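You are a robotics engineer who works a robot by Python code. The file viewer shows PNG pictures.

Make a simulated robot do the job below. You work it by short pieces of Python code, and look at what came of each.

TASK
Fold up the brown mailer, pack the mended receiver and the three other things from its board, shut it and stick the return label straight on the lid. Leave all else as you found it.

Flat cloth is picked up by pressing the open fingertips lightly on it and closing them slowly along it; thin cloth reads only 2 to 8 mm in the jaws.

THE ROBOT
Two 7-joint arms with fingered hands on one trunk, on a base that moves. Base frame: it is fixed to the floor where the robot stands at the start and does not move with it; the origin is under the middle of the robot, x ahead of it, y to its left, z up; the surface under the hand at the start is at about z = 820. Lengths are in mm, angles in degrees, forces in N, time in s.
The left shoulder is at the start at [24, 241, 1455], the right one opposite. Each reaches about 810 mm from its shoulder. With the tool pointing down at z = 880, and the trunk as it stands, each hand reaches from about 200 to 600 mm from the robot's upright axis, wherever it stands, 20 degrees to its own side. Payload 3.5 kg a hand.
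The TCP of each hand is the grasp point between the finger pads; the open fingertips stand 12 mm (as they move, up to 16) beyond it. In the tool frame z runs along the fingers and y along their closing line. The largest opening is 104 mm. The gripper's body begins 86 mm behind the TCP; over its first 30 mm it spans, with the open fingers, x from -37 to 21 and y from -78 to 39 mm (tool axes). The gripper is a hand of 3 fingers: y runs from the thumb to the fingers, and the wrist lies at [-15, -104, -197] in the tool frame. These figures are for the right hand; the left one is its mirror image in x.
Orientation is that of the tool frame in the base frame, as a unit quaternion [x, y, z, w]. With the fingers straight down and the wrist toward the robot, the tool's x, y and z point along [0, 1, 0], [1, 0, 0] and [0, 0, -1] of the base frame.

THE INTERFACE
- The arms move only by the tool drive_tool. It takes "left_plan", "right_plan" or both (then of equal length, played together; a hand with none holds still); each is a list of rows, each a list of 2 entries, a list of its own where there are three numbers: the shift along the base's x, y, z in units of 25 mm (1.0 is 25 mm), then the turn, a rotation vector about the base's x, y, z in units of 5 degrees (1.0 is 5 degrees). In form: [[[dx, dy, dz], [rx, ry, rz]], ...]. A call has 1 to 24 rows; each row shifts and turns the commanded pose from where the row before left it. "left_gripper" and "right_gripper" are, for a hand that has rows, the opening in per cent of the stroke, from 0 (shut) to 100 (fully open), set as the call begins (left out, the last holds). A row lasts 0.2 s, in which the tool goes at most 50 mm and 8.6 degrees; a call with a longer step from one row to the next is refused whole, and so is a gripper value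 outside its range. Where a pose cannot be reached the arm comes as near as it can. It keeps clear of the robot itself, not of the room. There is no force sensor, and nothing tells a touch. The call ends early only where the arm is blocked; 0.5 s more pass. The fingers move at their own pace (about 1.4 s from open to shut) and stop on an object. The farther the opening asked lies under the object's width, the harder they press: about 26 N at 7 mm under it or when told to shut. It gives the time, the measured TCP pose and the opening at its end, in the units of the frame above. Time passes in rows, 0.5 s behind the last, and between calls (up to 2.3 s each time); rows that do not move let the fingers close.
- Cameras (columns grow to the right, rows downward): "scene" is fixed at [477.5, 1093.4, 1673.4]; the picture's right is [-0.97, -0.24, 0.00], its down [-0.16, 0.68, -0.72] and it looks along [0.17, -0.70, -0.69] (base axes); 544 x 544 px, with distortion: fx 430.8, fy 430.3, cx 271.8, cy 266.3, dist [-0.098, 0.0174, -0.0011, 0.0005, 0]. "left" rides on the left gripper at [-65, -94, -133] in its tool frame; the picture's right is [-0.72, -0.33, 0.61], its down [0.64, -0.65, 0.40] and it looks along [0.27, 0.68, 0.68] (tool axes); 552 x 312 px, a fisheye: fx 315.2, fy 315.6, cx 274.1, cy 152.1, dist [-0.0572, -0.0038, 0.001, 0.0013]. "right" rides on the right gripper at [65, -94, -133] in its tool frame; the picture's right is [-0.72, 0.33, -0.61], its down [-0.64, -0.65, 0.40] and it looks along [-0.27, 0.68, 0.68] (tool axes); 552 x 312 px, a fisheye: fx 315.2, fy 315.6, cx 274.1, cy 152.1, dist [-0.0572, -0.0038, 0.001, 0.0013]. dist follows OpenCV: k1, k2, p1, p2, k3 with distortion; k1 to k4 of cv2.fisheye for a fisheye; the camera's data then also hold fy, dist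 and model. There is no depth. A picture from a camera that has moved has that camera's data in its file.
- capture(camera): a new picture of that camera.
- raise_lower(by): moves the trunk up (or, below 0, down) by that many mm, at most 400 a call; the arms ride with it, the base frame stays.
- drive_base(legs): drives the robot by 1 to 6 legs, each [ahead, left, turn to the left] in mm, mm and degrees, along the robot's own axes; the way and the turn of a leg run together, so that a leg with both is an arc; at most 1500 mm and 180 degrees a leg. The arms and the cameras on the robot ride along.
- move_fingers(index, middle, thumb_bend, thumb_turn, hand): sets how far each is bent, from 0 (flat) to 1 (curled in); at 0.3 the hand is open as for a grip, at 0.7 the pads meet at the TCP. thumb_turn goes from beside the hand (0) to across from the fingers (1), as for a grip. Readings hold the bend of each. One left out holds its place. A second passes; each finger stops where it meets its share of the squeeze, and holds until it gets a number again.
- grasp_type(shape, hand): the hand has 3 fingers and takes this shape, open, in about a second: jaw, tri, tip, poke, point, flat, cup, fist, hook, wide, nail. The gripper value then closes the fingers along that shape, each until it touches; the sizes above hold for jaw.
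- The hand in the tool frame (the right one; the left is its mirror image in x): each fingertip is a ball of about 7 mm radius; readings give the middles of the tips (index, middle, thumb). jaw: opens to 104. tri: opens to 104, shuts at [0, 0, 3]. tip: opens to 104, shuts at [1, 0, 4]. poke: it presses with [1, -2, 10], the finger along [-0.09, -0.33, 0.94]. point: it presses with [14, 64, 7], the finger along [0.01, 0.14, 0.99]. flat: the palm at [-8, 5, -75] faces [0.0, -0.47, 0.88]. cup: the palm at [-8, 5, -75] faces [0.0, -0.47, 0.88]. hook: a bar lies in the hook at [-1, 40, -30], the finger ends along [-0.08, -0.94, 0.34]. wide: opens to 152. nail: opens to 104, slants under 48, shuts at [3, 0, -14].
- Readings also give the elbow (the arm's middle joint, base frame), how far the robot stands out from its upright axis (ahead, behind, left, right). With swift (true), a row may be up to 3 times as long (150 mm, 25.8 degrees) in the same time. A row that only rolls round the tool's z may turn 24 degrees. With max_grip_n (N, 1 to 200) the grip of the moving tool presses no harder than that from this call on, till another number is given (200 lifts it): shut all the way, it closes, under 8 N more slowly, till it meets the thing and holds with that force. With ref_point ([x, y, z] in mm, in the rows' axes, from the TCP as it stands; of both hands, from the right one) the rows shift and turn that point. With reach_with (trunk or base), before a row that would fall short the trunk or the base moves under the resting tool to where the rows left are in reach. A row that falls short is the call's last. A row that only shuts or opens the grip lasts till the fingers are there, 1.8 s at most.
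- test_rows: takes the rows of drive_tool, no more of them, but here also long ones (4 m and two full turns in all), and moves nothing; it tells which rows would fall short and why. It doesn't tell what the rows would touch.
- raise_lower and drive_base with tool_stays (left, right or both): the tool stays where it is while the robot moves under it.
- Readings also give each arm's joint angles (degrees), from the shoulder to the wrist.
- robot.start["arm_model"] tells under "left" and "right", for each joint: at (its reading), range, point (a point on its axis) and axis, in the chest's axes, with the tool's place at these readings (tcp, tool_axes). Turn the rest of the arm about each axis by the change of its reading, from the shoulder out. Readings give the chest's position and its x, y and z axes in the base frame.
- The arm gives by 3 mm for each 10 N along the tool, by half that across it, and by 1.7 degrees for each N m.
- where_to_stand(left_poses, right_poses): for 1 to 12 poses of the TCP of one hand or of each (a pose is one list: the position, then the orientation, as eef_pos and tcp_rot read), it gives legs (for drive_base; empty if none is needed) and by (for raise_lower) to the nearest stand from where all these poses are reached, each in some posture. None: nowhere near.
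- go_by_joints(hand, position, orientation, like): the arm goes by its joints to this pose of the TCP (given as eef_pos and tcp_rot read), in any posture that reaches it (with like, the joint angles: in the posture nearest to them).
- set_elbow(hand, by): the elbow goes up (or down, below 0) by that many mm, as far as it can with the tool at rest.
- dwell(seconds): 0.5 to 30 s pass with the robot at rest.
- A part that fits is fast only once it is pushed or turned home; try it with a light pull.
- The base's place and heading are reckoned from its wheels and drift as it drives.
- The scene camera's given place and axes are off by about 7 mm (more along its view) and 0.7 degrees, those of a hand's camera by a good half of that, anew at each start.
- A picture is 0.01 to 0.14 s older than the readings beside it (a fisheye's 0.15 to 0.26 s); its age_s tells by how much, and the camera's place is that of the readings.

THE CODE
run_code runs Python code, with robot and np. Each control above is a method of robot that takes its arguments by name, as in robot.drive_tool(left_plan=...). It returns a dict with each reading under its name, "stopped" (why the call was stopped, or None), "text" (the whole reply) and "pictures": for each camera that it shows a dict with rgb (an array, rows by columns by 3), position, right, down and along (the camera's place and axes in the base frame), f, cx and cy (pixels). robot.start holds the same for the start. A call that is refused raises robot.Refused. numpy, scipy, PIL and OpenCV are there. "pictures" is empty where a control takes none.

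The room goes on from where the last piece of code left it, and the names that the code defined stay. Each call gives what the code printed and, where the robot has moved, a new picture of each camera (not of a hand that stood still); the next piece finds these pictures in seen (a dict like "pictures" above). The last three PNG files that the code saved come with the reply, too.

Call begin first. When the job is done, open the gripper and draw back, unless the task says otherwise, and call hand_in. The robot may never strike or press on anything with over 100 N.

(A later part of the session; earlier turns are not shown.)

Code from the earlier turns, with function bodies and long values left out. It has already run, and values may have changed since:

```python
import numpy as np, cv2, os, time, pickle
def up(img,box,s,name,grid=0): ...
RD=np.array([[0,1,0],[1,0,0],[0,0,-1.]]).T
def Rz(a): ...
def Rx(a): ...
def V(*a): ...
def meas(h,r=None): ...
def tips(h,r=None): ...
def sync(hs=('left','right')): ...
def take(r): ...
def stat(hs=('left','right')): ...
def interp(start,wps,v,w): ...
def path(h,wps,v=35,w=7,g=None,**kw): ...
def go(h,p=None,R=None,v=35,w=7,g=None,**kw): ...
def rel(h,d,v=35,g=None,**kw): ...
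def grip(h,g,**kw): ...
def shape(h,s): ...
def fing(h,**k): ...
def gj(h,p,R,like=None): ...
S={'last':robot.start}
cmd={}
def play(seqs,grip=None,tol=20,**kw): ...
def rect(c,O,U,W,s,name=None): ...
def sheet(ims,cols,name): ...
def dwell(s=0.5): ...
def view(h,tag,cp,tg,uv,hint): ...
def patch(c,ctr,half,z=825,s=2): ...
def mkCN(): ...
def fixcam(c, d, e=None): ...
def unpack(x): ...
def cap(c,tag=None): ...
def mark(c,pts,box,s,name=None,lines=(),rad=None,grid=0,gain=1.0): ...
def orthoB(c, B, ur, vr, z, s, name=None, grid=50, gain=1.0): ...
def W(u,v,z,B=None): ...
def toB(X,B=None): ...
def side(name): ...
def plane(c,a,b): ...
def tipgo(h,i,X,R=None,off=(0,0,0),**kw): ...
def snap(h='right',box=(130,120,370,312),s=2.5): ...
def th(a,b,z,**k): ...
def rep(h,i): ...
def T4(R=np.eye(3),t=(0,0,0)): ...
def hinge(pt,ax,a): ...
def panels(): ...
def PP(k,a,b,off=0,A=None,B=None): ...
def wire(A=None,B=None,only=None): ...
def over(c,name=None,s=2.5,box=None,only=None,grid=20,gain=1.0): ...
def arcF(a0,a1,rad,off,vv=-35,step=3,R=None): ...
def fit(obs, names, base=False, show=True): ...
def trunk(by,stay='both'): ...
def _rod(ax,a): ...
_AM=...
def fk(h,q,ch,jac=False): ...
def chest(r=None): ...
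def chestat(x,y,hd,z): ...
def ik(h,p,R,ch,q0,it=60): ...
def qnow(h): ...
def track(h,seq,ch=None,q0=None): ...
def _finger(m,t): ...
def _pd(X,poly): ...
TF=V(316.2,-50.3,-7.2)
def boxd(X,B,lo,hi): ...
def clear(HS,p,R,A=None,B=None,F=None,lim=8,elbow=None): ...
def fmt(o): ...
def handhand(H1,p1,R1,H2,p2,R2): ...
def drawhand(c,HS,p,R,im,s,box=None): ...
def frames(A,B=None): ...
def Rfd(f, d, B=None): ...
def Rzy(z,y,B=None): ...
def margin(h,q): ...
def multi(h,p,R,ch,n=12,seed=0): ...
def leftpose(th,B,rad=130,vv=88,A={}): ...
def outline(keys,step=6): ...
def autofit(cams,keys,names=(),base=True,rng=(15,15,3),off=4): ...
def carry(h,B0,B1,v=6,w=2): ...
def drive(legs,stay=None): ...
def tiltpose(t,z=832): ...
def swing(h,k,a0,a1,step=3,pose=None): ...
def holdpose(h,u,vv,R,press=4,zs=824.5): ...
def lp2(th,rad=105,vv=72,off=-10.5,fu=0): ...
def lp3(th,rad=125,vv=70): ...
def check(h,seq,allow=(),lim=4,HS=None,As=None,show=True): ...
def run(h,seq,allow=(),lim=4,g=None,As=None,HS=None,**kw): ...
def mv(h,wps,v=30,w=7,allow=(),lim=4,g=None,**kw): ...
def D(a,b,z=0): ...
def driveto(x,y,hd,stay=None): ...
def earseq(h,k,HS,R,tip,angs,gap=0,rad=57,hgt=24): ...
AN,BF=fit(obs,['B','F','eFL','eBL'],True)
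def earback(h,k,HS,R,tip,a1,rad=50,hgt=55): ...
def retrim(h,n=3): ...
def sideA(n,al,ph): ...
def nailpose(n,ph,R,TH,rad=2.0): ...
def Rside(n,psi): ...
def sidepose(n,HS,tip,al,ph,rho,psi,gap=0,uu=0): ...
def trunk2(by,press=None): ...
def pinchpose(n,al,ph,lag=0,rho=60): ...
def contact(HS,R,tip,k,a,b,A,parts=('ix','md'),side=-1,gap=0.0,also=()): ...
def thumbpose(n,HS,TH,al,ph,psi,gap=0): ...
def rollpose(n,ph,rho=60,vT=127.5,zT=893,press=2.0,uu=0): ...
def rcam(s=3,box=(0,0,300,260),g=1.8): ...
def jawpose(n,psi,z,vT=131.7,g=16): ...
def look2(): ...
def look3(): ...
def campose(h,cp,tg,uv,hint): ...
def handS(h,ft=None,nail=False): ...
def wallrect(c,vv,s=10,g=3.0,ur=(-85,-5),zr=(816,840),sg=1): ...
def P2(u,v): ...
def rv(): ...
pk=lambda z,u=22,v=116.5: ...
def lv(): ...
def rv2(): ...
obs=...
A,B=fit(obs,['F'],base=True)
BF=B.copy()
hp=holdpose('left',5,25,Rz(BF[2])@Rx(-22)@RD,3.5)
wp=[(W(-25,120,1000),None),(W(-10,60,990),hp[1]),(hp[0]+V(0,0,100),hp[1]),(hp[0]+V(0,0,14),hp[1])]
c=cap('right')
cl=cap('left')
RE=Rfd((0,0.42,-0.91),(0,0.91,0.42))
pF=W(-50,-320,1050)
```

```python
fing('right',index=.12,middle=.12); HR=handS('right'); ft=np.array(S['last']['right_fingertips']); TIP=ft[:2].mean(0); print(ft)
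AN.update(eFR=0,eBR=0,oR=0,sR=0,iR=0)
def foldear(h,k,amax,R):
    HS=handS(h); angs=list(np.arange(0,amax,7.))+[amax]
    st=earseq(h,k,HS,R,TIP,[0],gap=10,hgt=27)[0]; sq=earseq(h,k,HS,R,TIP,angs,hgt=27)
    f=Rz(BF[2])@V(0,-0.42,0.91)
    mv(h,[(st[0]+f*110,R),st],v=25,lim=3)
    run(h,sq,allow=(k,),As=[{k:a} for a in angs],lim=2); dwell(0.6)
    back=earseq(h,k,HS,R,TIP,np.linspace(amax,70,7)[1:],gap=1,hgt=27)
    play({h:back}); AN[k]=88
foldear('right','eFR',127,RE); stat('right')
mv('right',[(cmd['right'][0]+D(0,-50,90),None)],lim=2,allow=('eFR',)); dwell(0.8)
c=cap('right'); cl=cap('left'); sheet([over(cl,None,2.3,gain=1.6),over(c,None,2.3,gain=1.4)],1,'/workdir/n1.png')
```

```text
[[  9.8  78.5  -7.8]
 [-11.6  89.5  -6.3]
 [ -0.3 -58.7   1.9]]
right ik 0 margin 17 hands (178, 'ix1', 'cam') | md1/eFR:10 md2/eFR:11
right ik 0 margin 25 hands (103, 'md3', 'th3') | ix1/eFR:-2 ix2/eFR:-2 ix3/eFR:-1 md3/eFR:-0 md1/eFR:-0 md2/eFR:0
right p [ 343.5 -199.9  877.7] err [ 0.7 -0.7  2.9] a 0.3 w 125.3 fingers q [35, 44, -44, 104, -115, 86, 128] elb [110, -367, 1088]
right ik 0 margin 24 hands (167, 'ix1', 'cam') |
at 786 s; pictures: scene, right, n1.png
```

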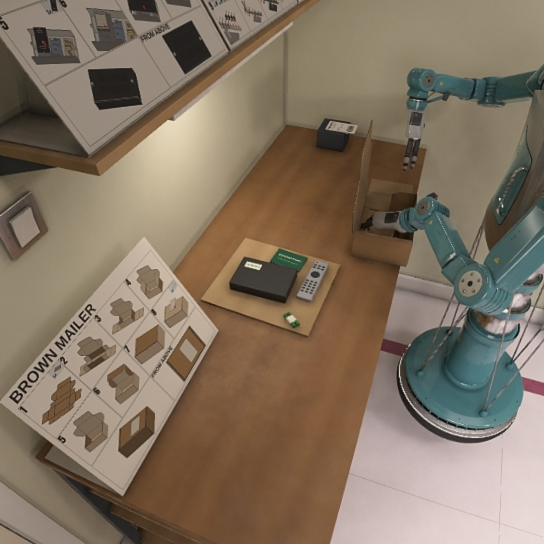

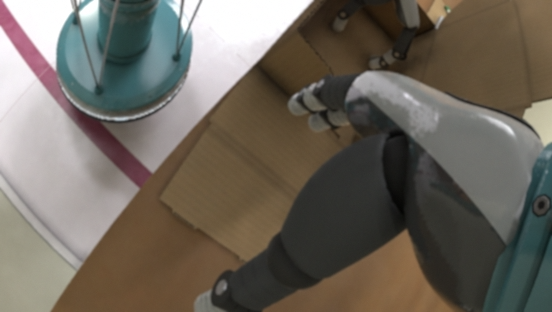

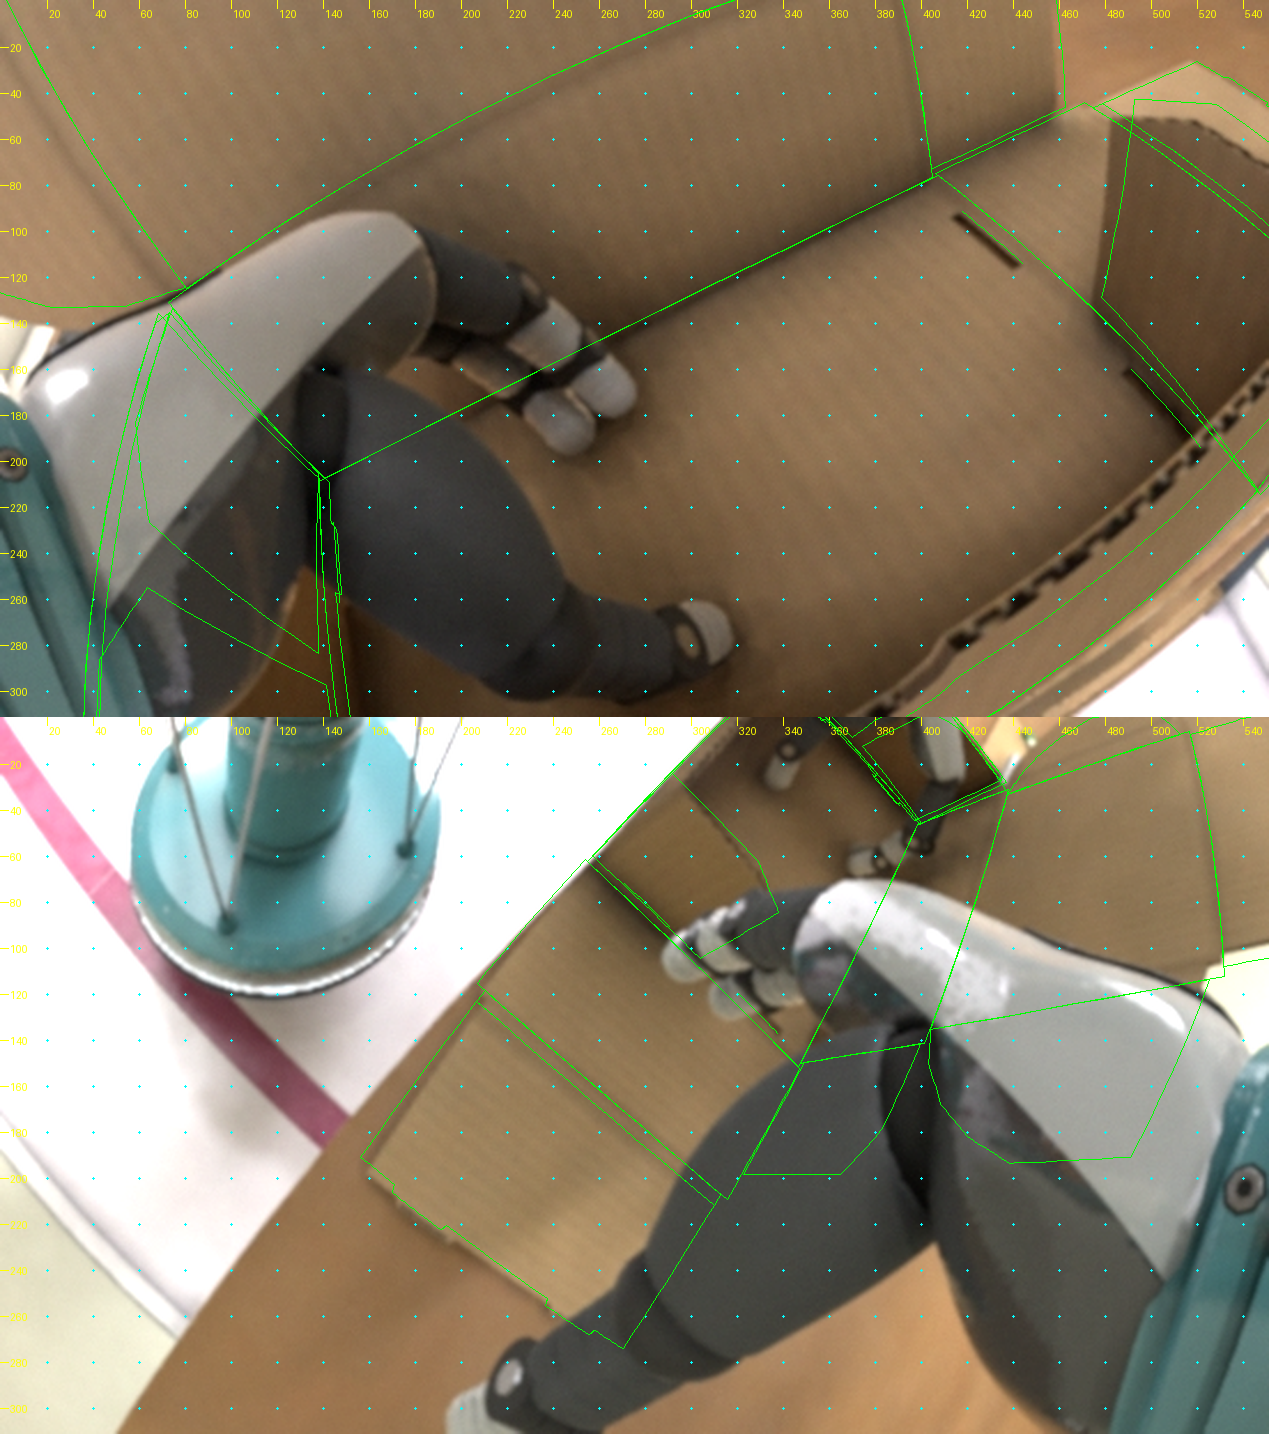

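```python
obs=[(cl,(477,133),'eFR',-83,-196),(cl,(483,51),'eFR',-150,-196),(cl,(520,53),'eFR',-163,-172),(cl,(415,277),'F',(-168,-121),(-168,121)),(cl,(540,170),'F',(-168,-121),(-168,121)),(cl,(414,93),'base',58.5,-117),(cl,(443,115),'base',25.5,-117),(cl,(488,160),'base',-25.5,-117),(c,(160,191),'iR',-74,-302.6)]
A,B=fit(obs,['F','eFR'],base=True); AN.update(F=A['F'],eFR=A['eFR']); BF=B.copy()
RE=Rfd((0,0.42,-0.91),(0,0.91,0.42))
HS=handS('right'); angs=list(np.arange(0,127,7.))+[127]
st=earseq('right','eBR',HS,RE,TIP,[0],gap=10,hgt=27)[0]; sq=earseq('right','eBR',HS,RE,TIP,angs,hgt=27)
wp=[(st[0]+D(-100,-70,60),RE),(st[0]+D(0,-70,40),RE),(st[0]+D(0,-40,5),RE),st]
seq=interp(cmd['right'],wp,25,7); print(check('right',seq,lim=3))
print(check('right',seq+sq,allow=('eBR',),As=[{}]*len(seq)+[{'eBR':a} for a in angs],lim=2))
```

```text
{'F': 91.8, 'eFR': 87.9} [392.3  39.8  -3.3] res [3.5 2.6 6.2 1.  1.9 0.6 2.  2.5 1.2]
right ik 0 margin 23 hands (181, 'ix2', 'ix2') | ix1/eBR:10 ix2/eBR:10
True
right ik 0 margin 23 hands (95, 'md3', 'ix3') | ix1/eBR:-0 ix2/eBR:-0 md3/eBR:-0 ix3/eBR:1 md2/eBR:4 ix2/eFR:5 ix3/eFR:6 ix1/eFR:7 md1/eBR:9
True
at 786 s; pictures: none, as the robot has not moved
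```

```python
BF=V(394,38.5,-3.8)
st=earseq('right','eBR',HS,RE,TIP,[0],gap=10,hgt=27)[0]; sq=earseq('right','eBR',HS,RE,TIP,angs,hgt=27)
mv('right',[(st[0]+D(-100,-70,60),RE),(st[0]+D(0,-70,40),RE),(st[0]+D(0,-40,5),RE),st],v=25,lim=3)
run('right',sq,allow=('eBR',),As=[{'eBR':a} for a in angs],lim=2); dwell(0.6)
cl=cap('left'); a=up(np.clip(cl['rgb']*1.6,0,255),None,2.3,None,grid=20)
play({'right':earseq('right','eBR',HS,RE,TIP,np.linspace(127,70,7)[1:],gap=1,hgt=27)}); AN['eBR']=88
mv('right',[(cmd['right'][0]+D(-25,-30,10),None),(W(-20,-290,960),None)],lim=2,allow=('eBR',)); dwell(0.8)
c=cap('right'); cl=cap('left'); sheet([a,over(cl,None,2.3,gain=1.6)],1,'/workdir/n2.png')
```

```text
right ik 0 margin 23 hands (183, 'ix2', 'ix2') | ix1/eBR:10 ix2/eBR:10
right ik 0 margin 31 hands (97, 'md3', 'ix3') | ix1/eBR:-0 md3/eBR:-0 ix2/eBR:-0 ix3/eBR:1 md2/eBR:4 ix2/eFR:5 ix3/eFR:6 ix1/eFR:7 md1/eBR:9
right ik 0 margin 25 hands (168, 'md3', 'ix3') |
at 798 s; pictures: scene, right, n2.png
```

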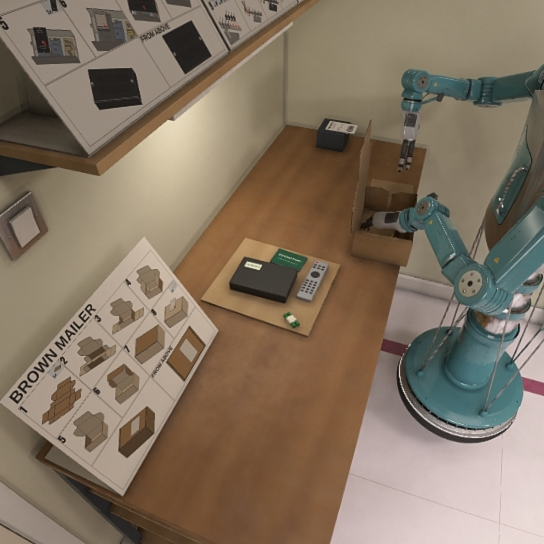

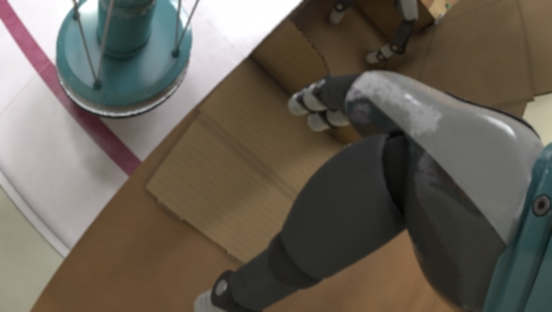

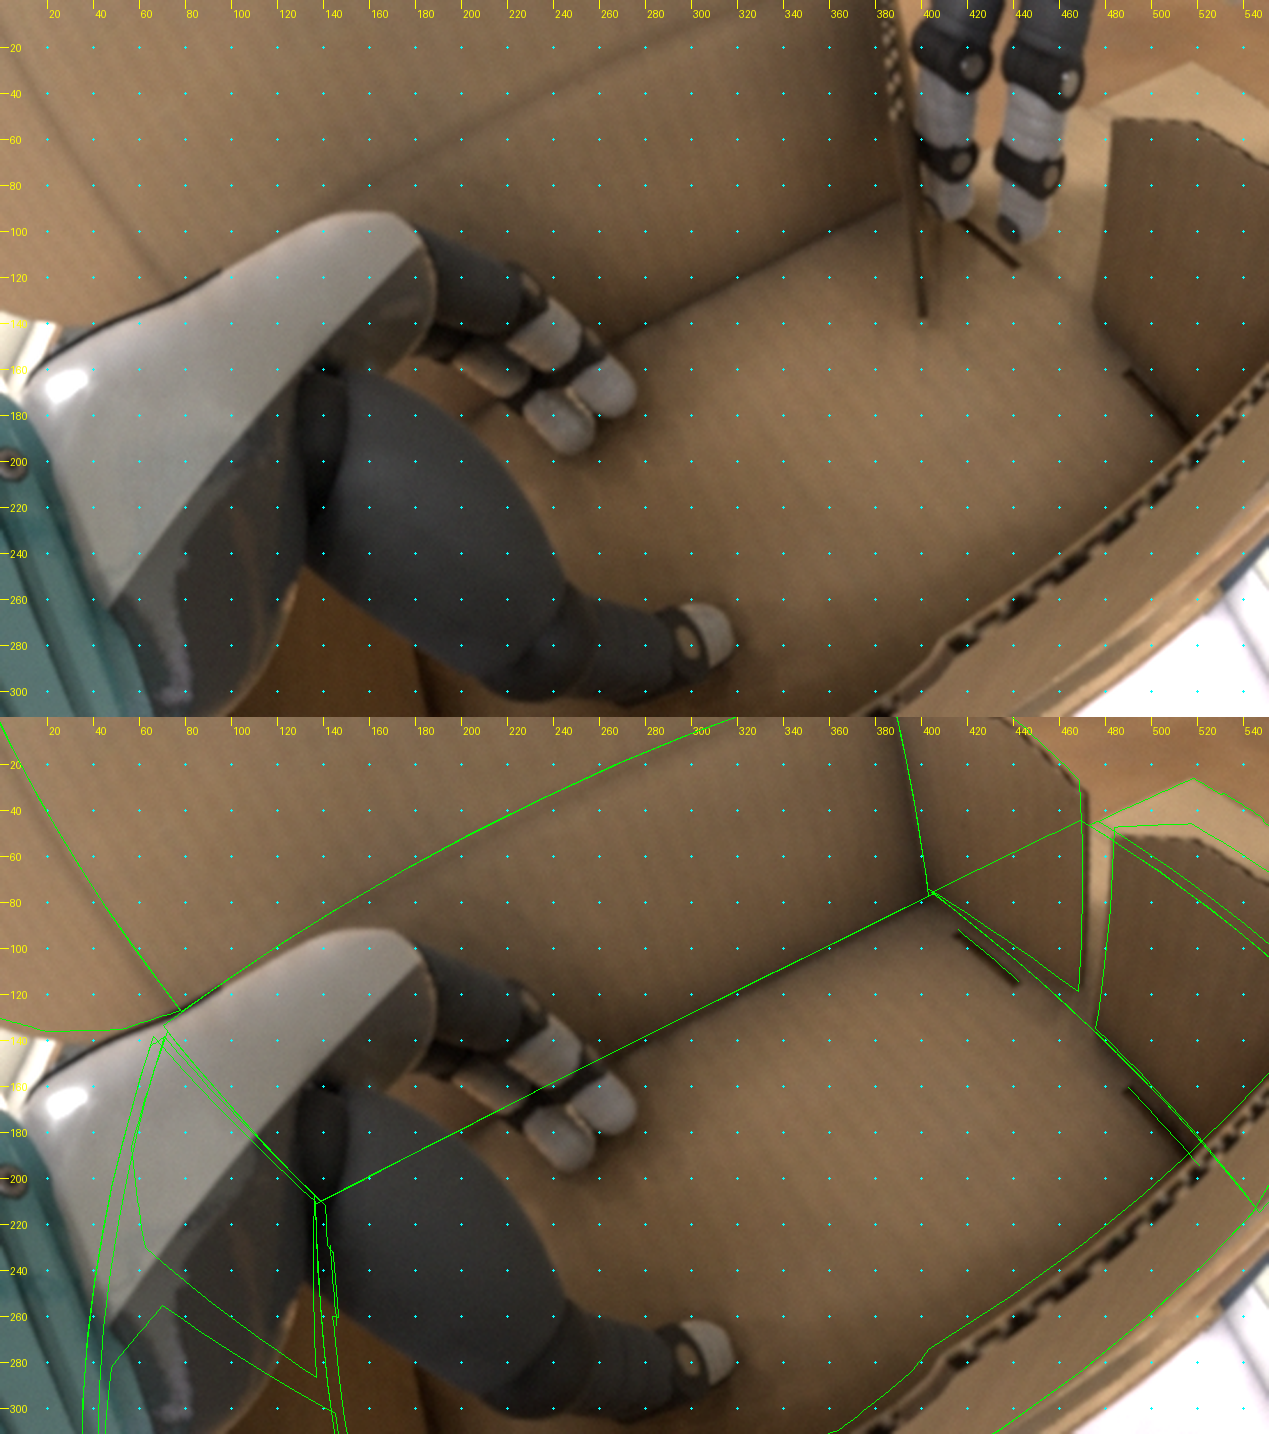

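```python
AN.update(F=90.5,eFR=89,eBR=88,sL=75,iL=88)
shape('right','nail'); grip('right',30); fing('right',index=.95); ft=np.array(S['last']['right_fingertips']); print(ft); TH=ft[2].copy()
RN=Rside('R',0); HN=handS('right',nail=True)
tp=lambda v,z,u=0:(W(u,v,z)-RN@TH,RN)
seq=interp(cmd['right'],[tp(-325,920),tp(-325,842)],25,7)
run('right',seq,HS=HN,lim=3); retrim('right'); go('right',*tp(-325,840),v=4); dwell(0.7); stat('right'); print(toB(tips('right')))
c=cap('right'); over(c,'/workdir/n3.png',2.5,gain=1.5)
```

```text
[[  5.1  -8.4 -40.4]
 [ -9.3  -4.2 -46.8]
 [  1.  -24.4 -14.5]]
right ik 0 margin 27 hands (230, 'ix1', 'cam') | 
trim [ 0.8 -0.2  2.5]
right p [ 375.3 -259.6  825.2] err [ 0.2  1.9 -0.3] a 0.5 w 21.5 fingers q [34, 42, -35, 72, -93, 79, 91] elb [110, -364, 1083]
[[  -3.4 -310.4  874.2]
 [  10.6 -302.6  872. ]
 [   0.3 -323.   839.9]]
at 807 s; pictures: scene, right, n3.png
```

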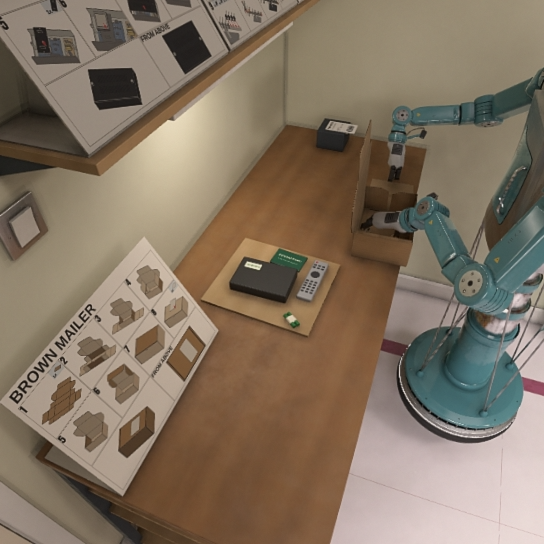

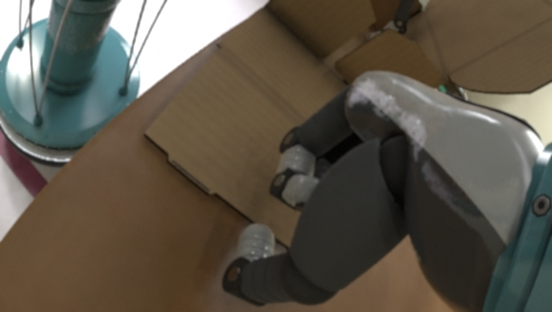

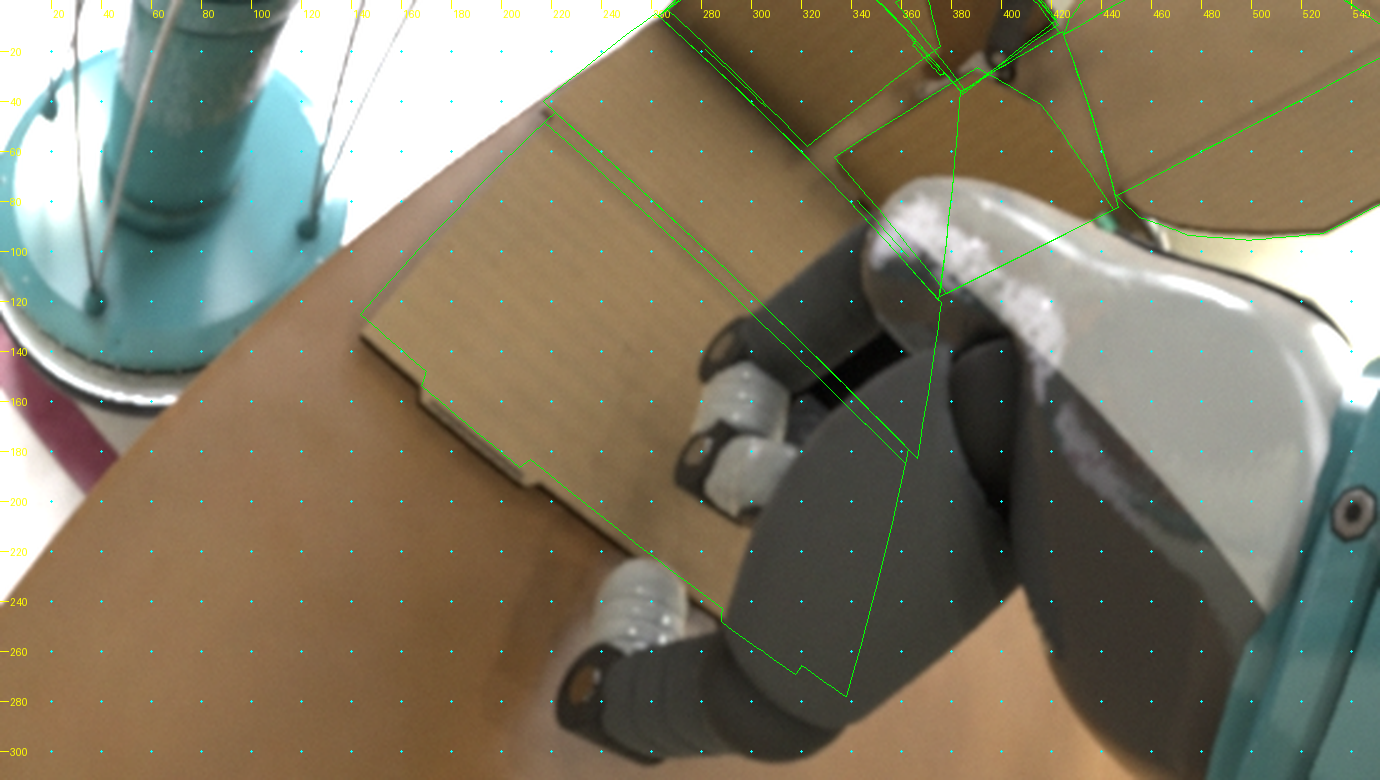

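```python
obs=[(c,(146,132.5),'iR',-74,-302.6),(c,(168.5,157.5),'iR',-55,-305.8),(c,(210,192),'iR',-29,-305.8),(c,(216.5,43.5),'oR',-81,-211)]
A,B=fit(obs,[],base=True); BF=B.copy(); RN=Rside('R',0)
def nailpose(n,ph,R,TH,rad=2.0):
    s=1 if n=='L' else -1; A=dict(AN,**sideA(n,0,ph))
    return PP('i'+n,0,s*(302.6+rad),np.interp(ph,[0,6,20,60,100],[3.5,3.5,3,-1,-6]),A)-R@TH,R
path('right',[tp(-322,832),tp(-322,827)],v=3); print(toB(tips('right'))[2],meas('right')[0]-cmd['right'][0])
go('right',*tp(-304.2,827),v=3); print(toB(tips('right'))[2],meas('right')[0]-cmd['right'][0])
play({'right':[nailpose('R',p,RN,TH,1.5) for p in (2,4,6,9,12,16,20)]}); dwell(0.6); print(toB(tips('right'))[2],meas('right')[0]-cmd['right'][0])
AN.update(sideA('R',0,20)); over(cap('right'),'/workdir/n4.png',2.5,gain=1.5)
```

```text
{} [393.7  37.   -3.3] res [2.  2.4 0.4 1. ]
[  -1.7 -321.2  827.7] [-0.8  0.6 -0.2]
[   0.7 -306.   826.9] [ 1.1 -1.5  0.5]
[  -1.  -301.9  857. ] [-0.4 -2.2 -0.5]
at 813 s; pictures: scene, right, n4.png
```

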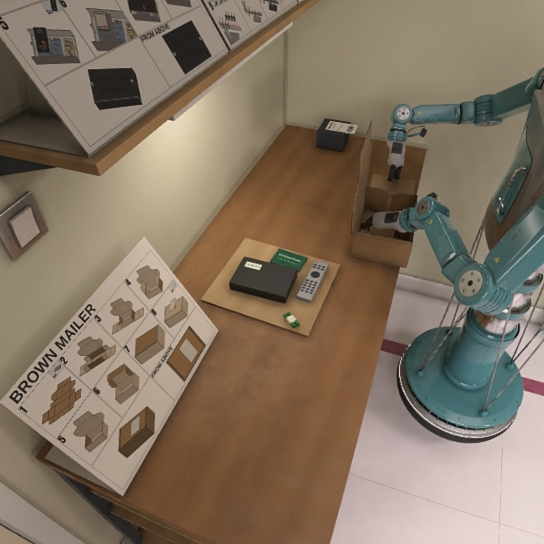

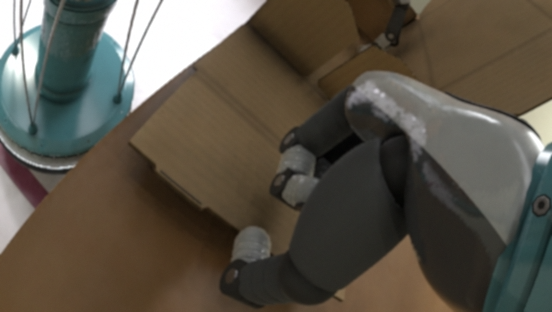

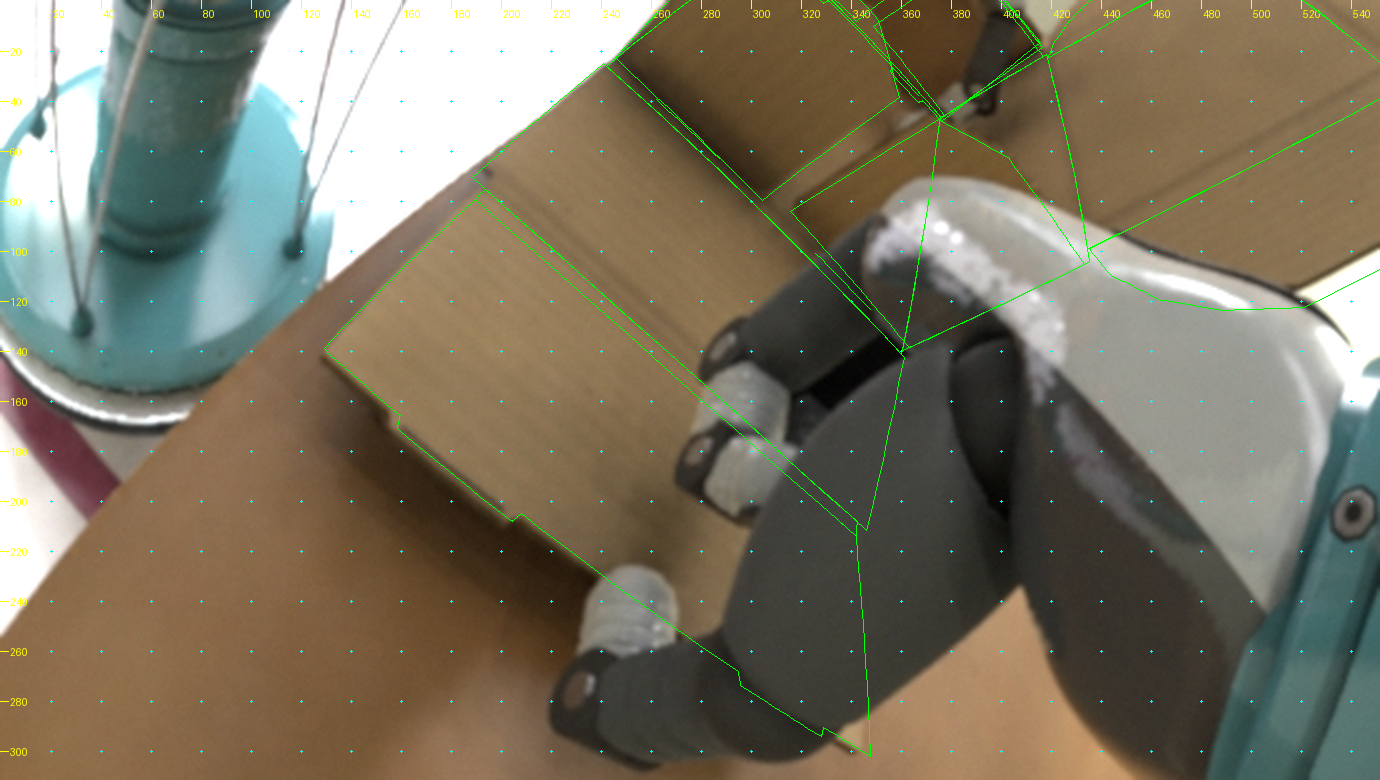

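```python
phs=np.arange(24,106,4.5)
sq=[nailpose('R',p,RN,TH,np.interp(p,[20,60,105],[1.0,0.3,0])) for p in phs]
print(check('right',sq,allow=('iR',),HS=HN,As=[sideA('R',0,p) for p in phs],lim=1))
play({'right':sq[:9]}); dwell(0.5); AN.update(sideA('R',0,phs[8])); a=over(cap('right'),None,2,gain=1.5); print(toB(tips('right'))[2],meas('right')[0]-cmd['right'][0])
play({'right':sq[9:]}); dwell(0.6); AN.update(sideA('R',0,phs[-1])); b=over(cap('right'),None,2,gain=1.5); print(toB(tips('right'))[2],meas('right')[0]-cmd['right'][0])
sheet([a,b],1,'/workdir/n5.png')
```

```text
right ik 0 margin 36 hands (144, 'ix1', 'cam') | th3/iR:-8 th2/iR:10
True
[  -1.9 -258.6  899.8] [-1.5  1.2 -1.8]
[  -1.4 -195.8  911.5] [-0.8  2.4 -2.2]
at 819 s; pictures: scene, right, n5.png
```

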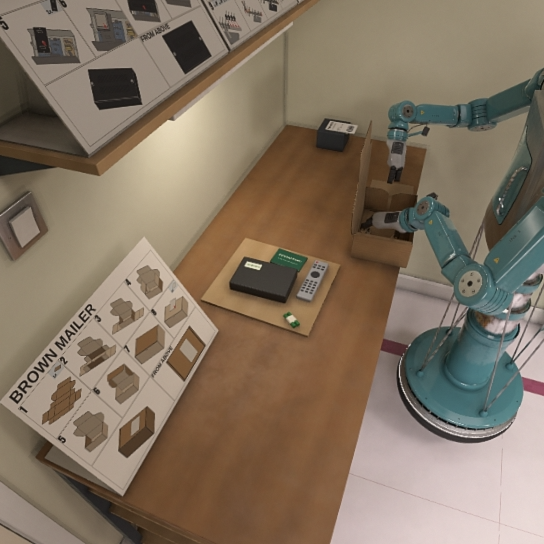

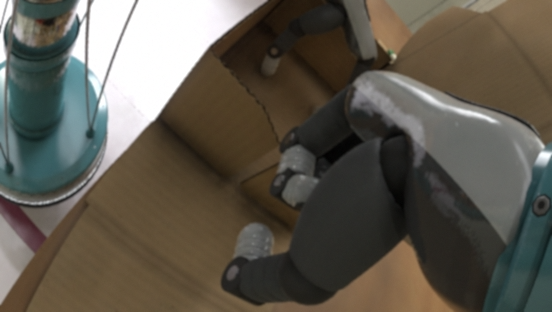

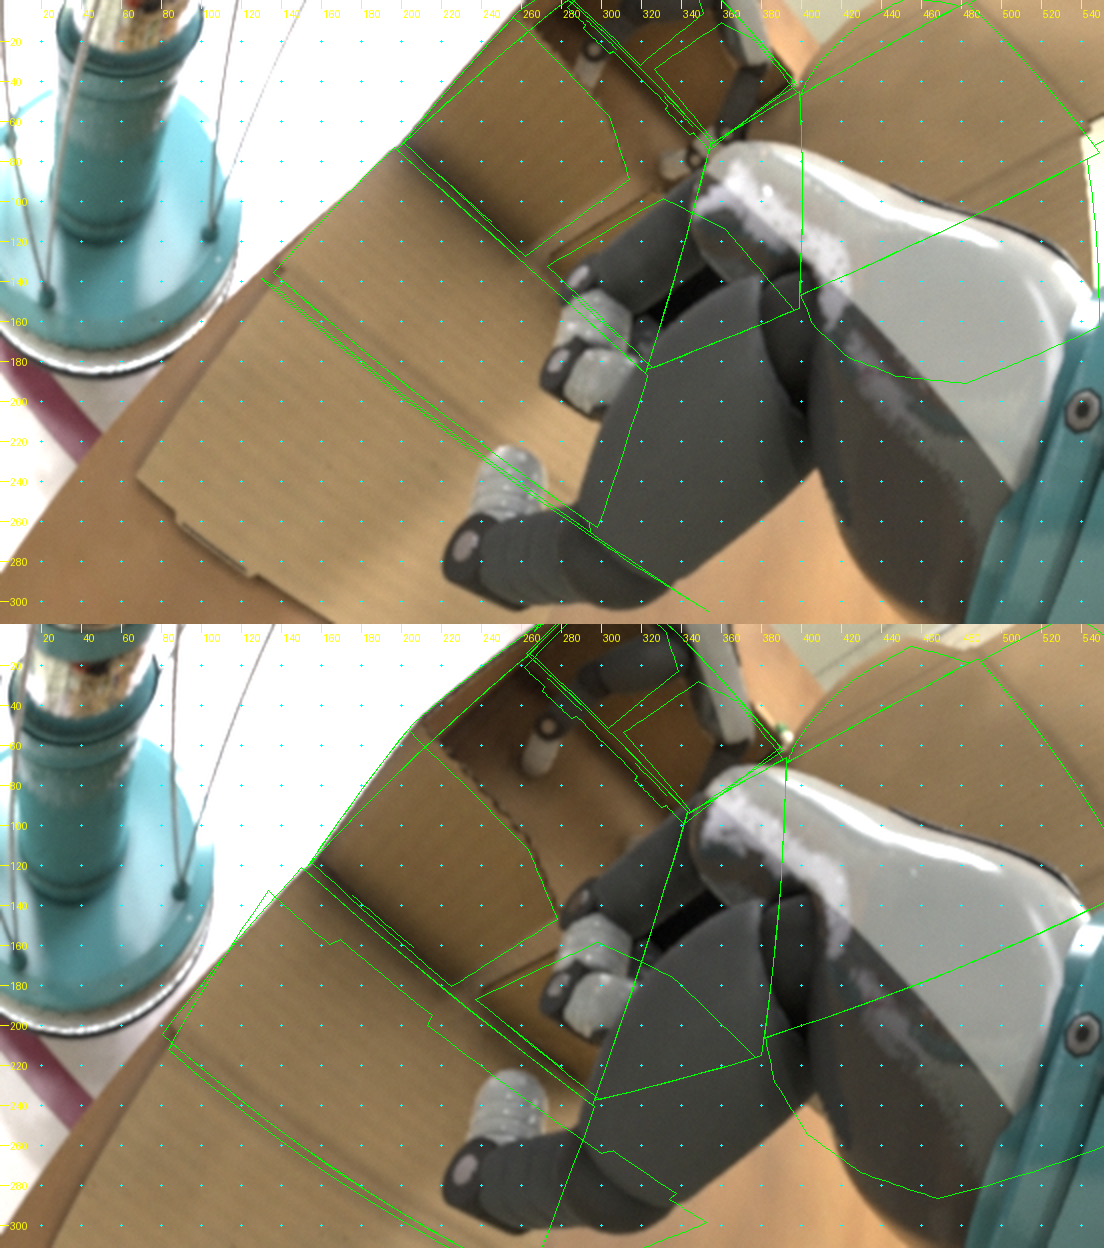

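```python
AN.update(sideA('R',2,10))
run('right',interp(cmd['right'],[tp(-330,915),tp(-330,845)],25,7),HS=HN,lim=3); dwell(0.7)
c=cap('right'); cl=cap('left'); sheet([over(c,None,2.3,gain=1.5),over(cl,None,2.3,gain=1.5)],1,'/workdir/n6.png')
```

```text
right ik 0 margin 33 hands (163, 'ix1', 'cam') | ix2/iR:6 ix3/iR:7 md2/iR:9 md3/iR:10
at 822 s; pictures: scene, right, n6.png
```

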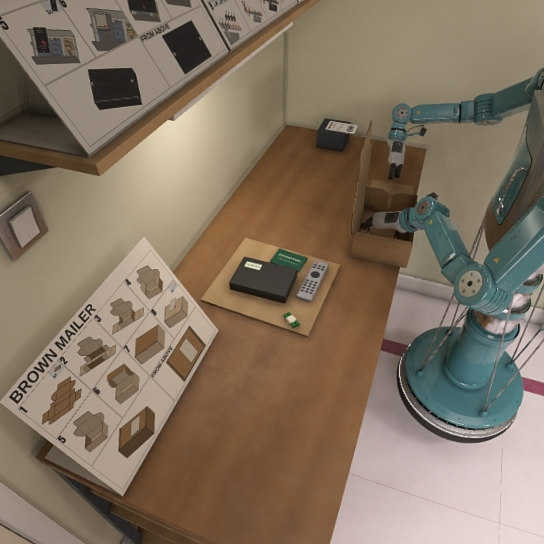

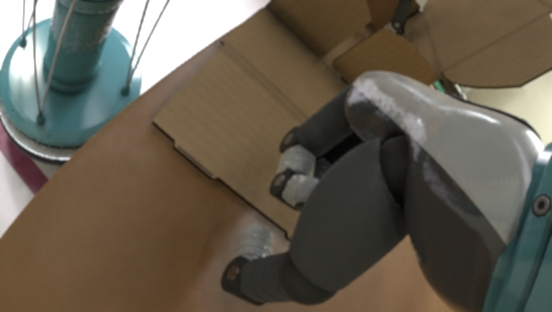

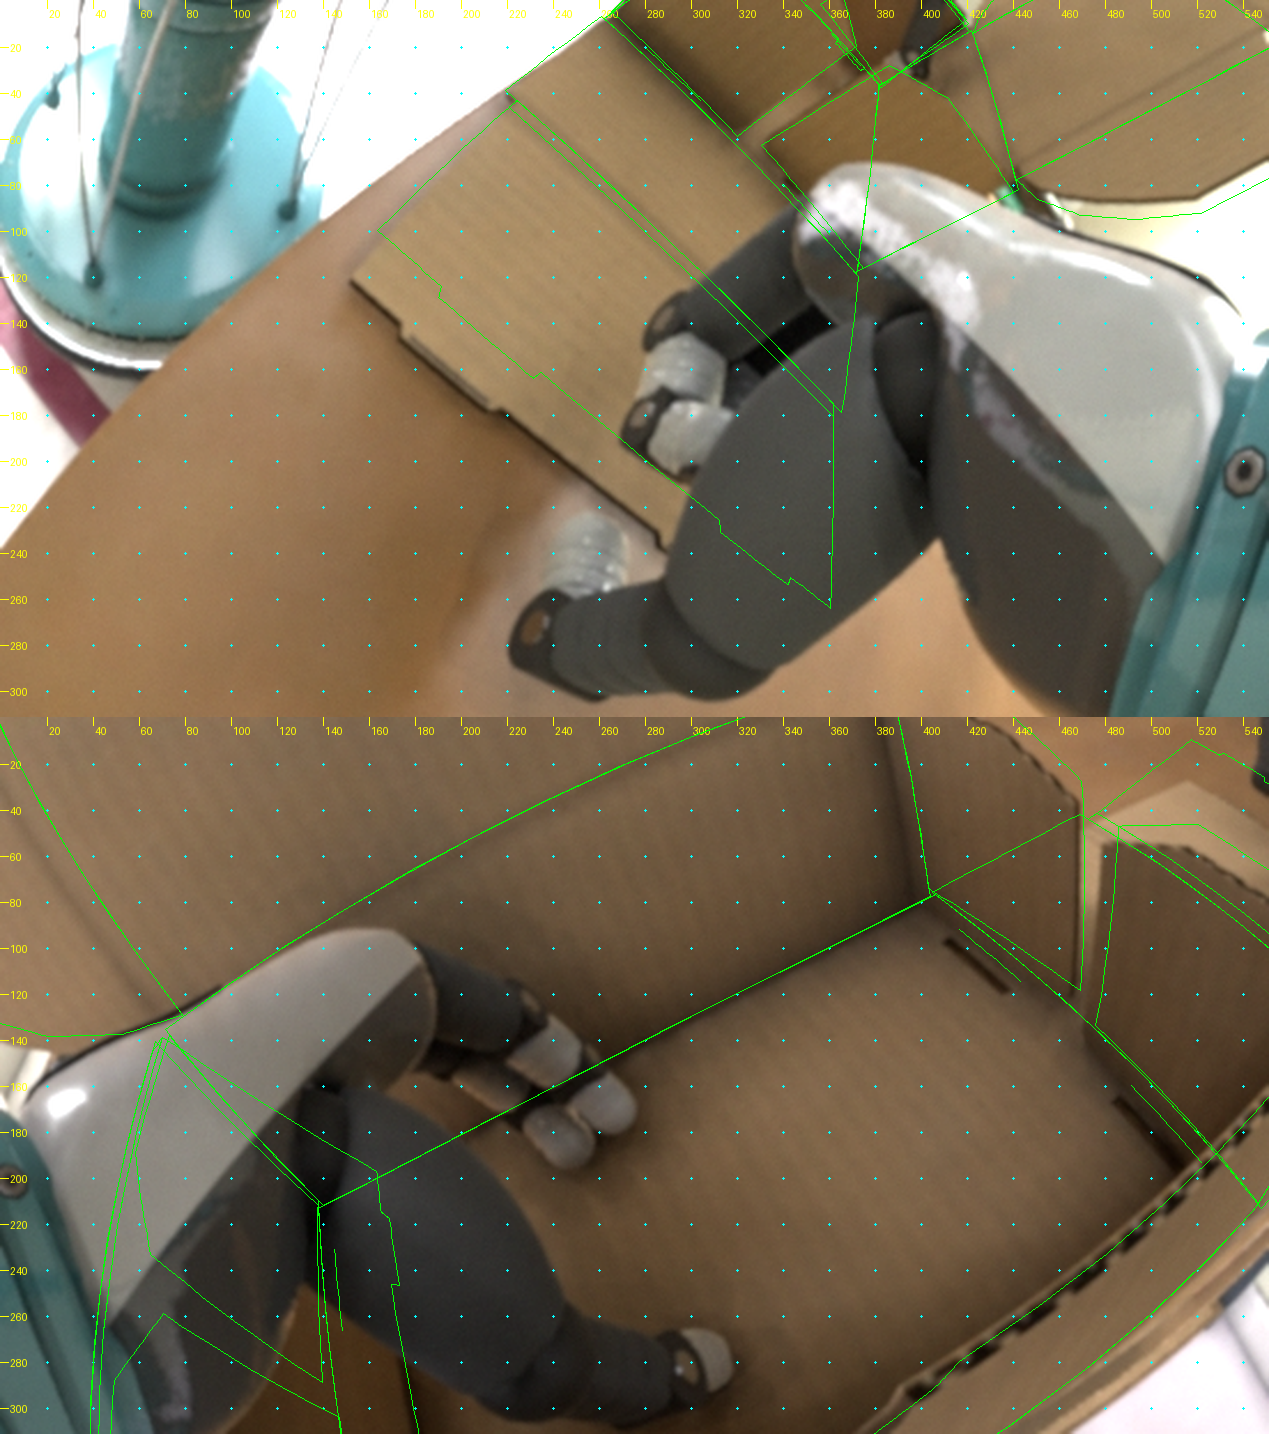

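```python
AN.update(sideA('R',0,0))
obs=[(c,(152.5,121),'iR',-74,-302.6),(c,(174.5,146.5),'iR',-55,-305.8),(c,(212.5,178),'iR',-29,-305.8),(c,(222,41),'oR',-81,-211),(cl,(411,96),'base',58.5,-117),(cl,(438,118.5),'base',25.5,-117),(cl,(484,166),'base',-25.5,-117)]
A,B=fit(obs,['iR'],base=True); BF=B.copy(); RN=Rside('R',0)
rel('left',[0,0,-3.5],v=3); stat('left')
path('right',[tp(-322,832),tp(-322,827)],v=4); print(toB(tips('right'))[2],meas('right')[0]-cmd['right'][0])
go('right',*tp(-305,827),v=3); print(toB(tips('right'))[2],meas('right')[0]-cmd['right'][0])
play({'right':[nailpose('R',p,RN,TH,2.0) for p in (2,4,6,9,12,16,20,24,28)]}); dwell(0.6); print(toB(tips('right'))[2],meas('right')[0]-cmd['right'][0])
AN.update(sideA('R',0,28)); sheet([over(cap('right'),None,2.3,gain=1.5),over(cap('left'),None,2.3,gain=1.5)],1,'/workdir/n7.png')
```

```text
{'iR': -2.4} [393.1  43.2  -3. ] res [0.5 1.4 1.  2.4 1.  0.6 2. ]
left p [401.9  57.4 837.4] err [0.2 0.8 7.9] a 0.2 w 60.5 jaw q [27, 26, -64, 107, -2, -61, 82] elb [194, 413, 1018]
[  -1.6 -320.3  829.1] [-1.2  1.2  1.3]
[  -2.  -308.9  827.9] [-1.  -4.   1.1]
[  -3.9 -299.7  868.2] [-2.9 -3.4  1.1]
at 828 s; pictures: scene, right, n7.png
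```

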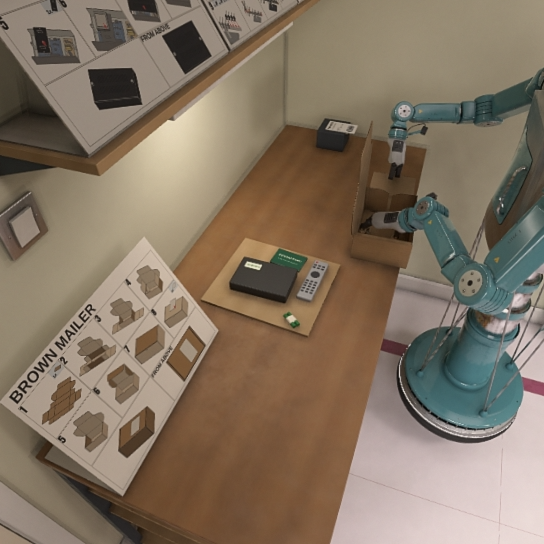

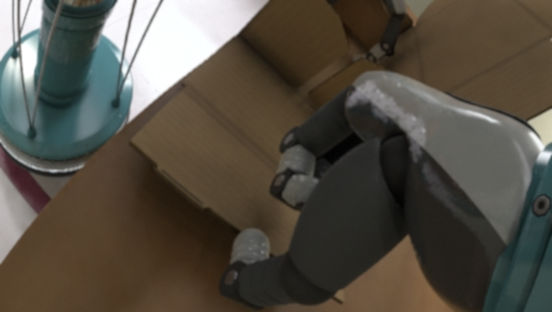

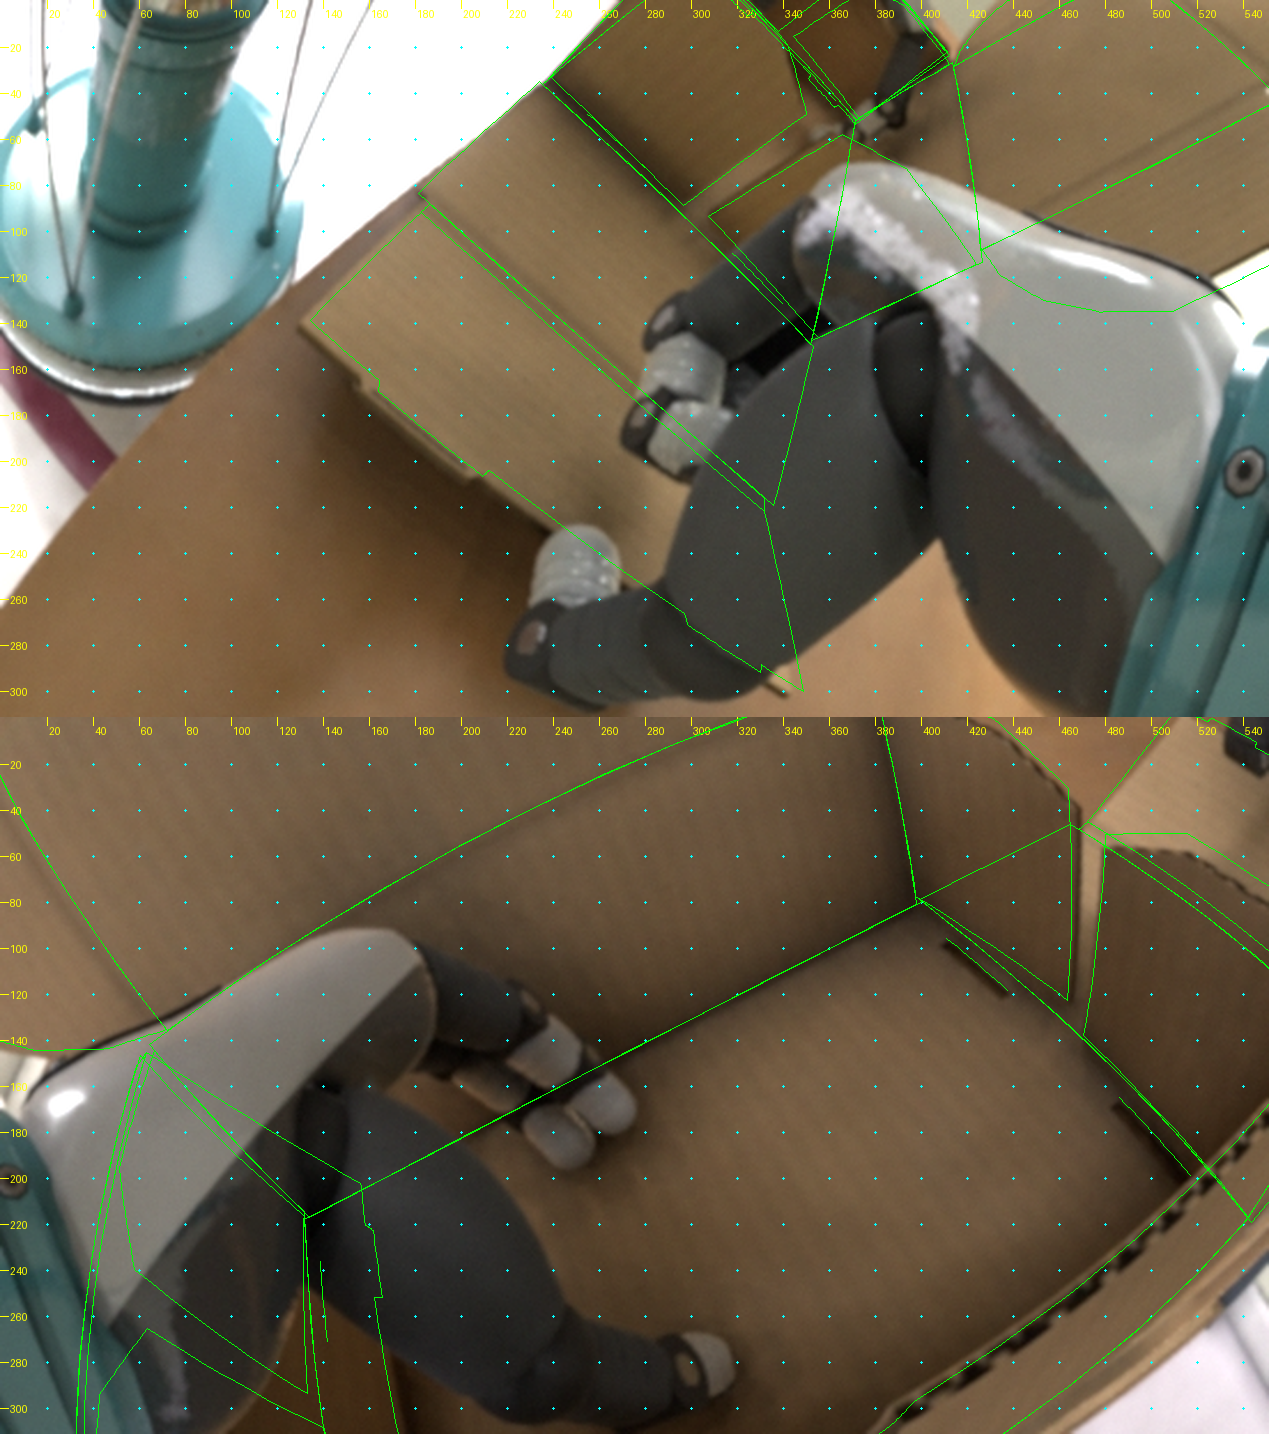

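```python
phs=np.arange(32,106,4.3)
sq=[nailpose('R',p,RN,TH,np.interp(p,[28,60,105],[2.0,1.2,0])) for p in phs]
play({'right':sq[:7]}); dwell(0.5); AN.update(sideA('R',0,phs[6])); a=over(cap('right'),None,2,gain=1.5); e=meas('right')[0]-cmd['right'][0]; print(toB(tips('right'))[2],e)
play({'right':sq[7:]}); dwell(0.6); AN.update(sideA('R',0,phs[-1])); b=over(cap('right'),None,2,gain=1.5); print(toB(tips('right'))[2],meas('right')[0]-cmd['right'][0])
sheet([a,b],1,'/workdir/n8.png')
```

```text
[  -2.6 -264.1  905.5] [-0.8 -1.7  4.4]
[  -3.6 -197.2  913.1] [-2.7  1.1 -0.2]
at 834 s; pictures: scene, right, n8.png
```

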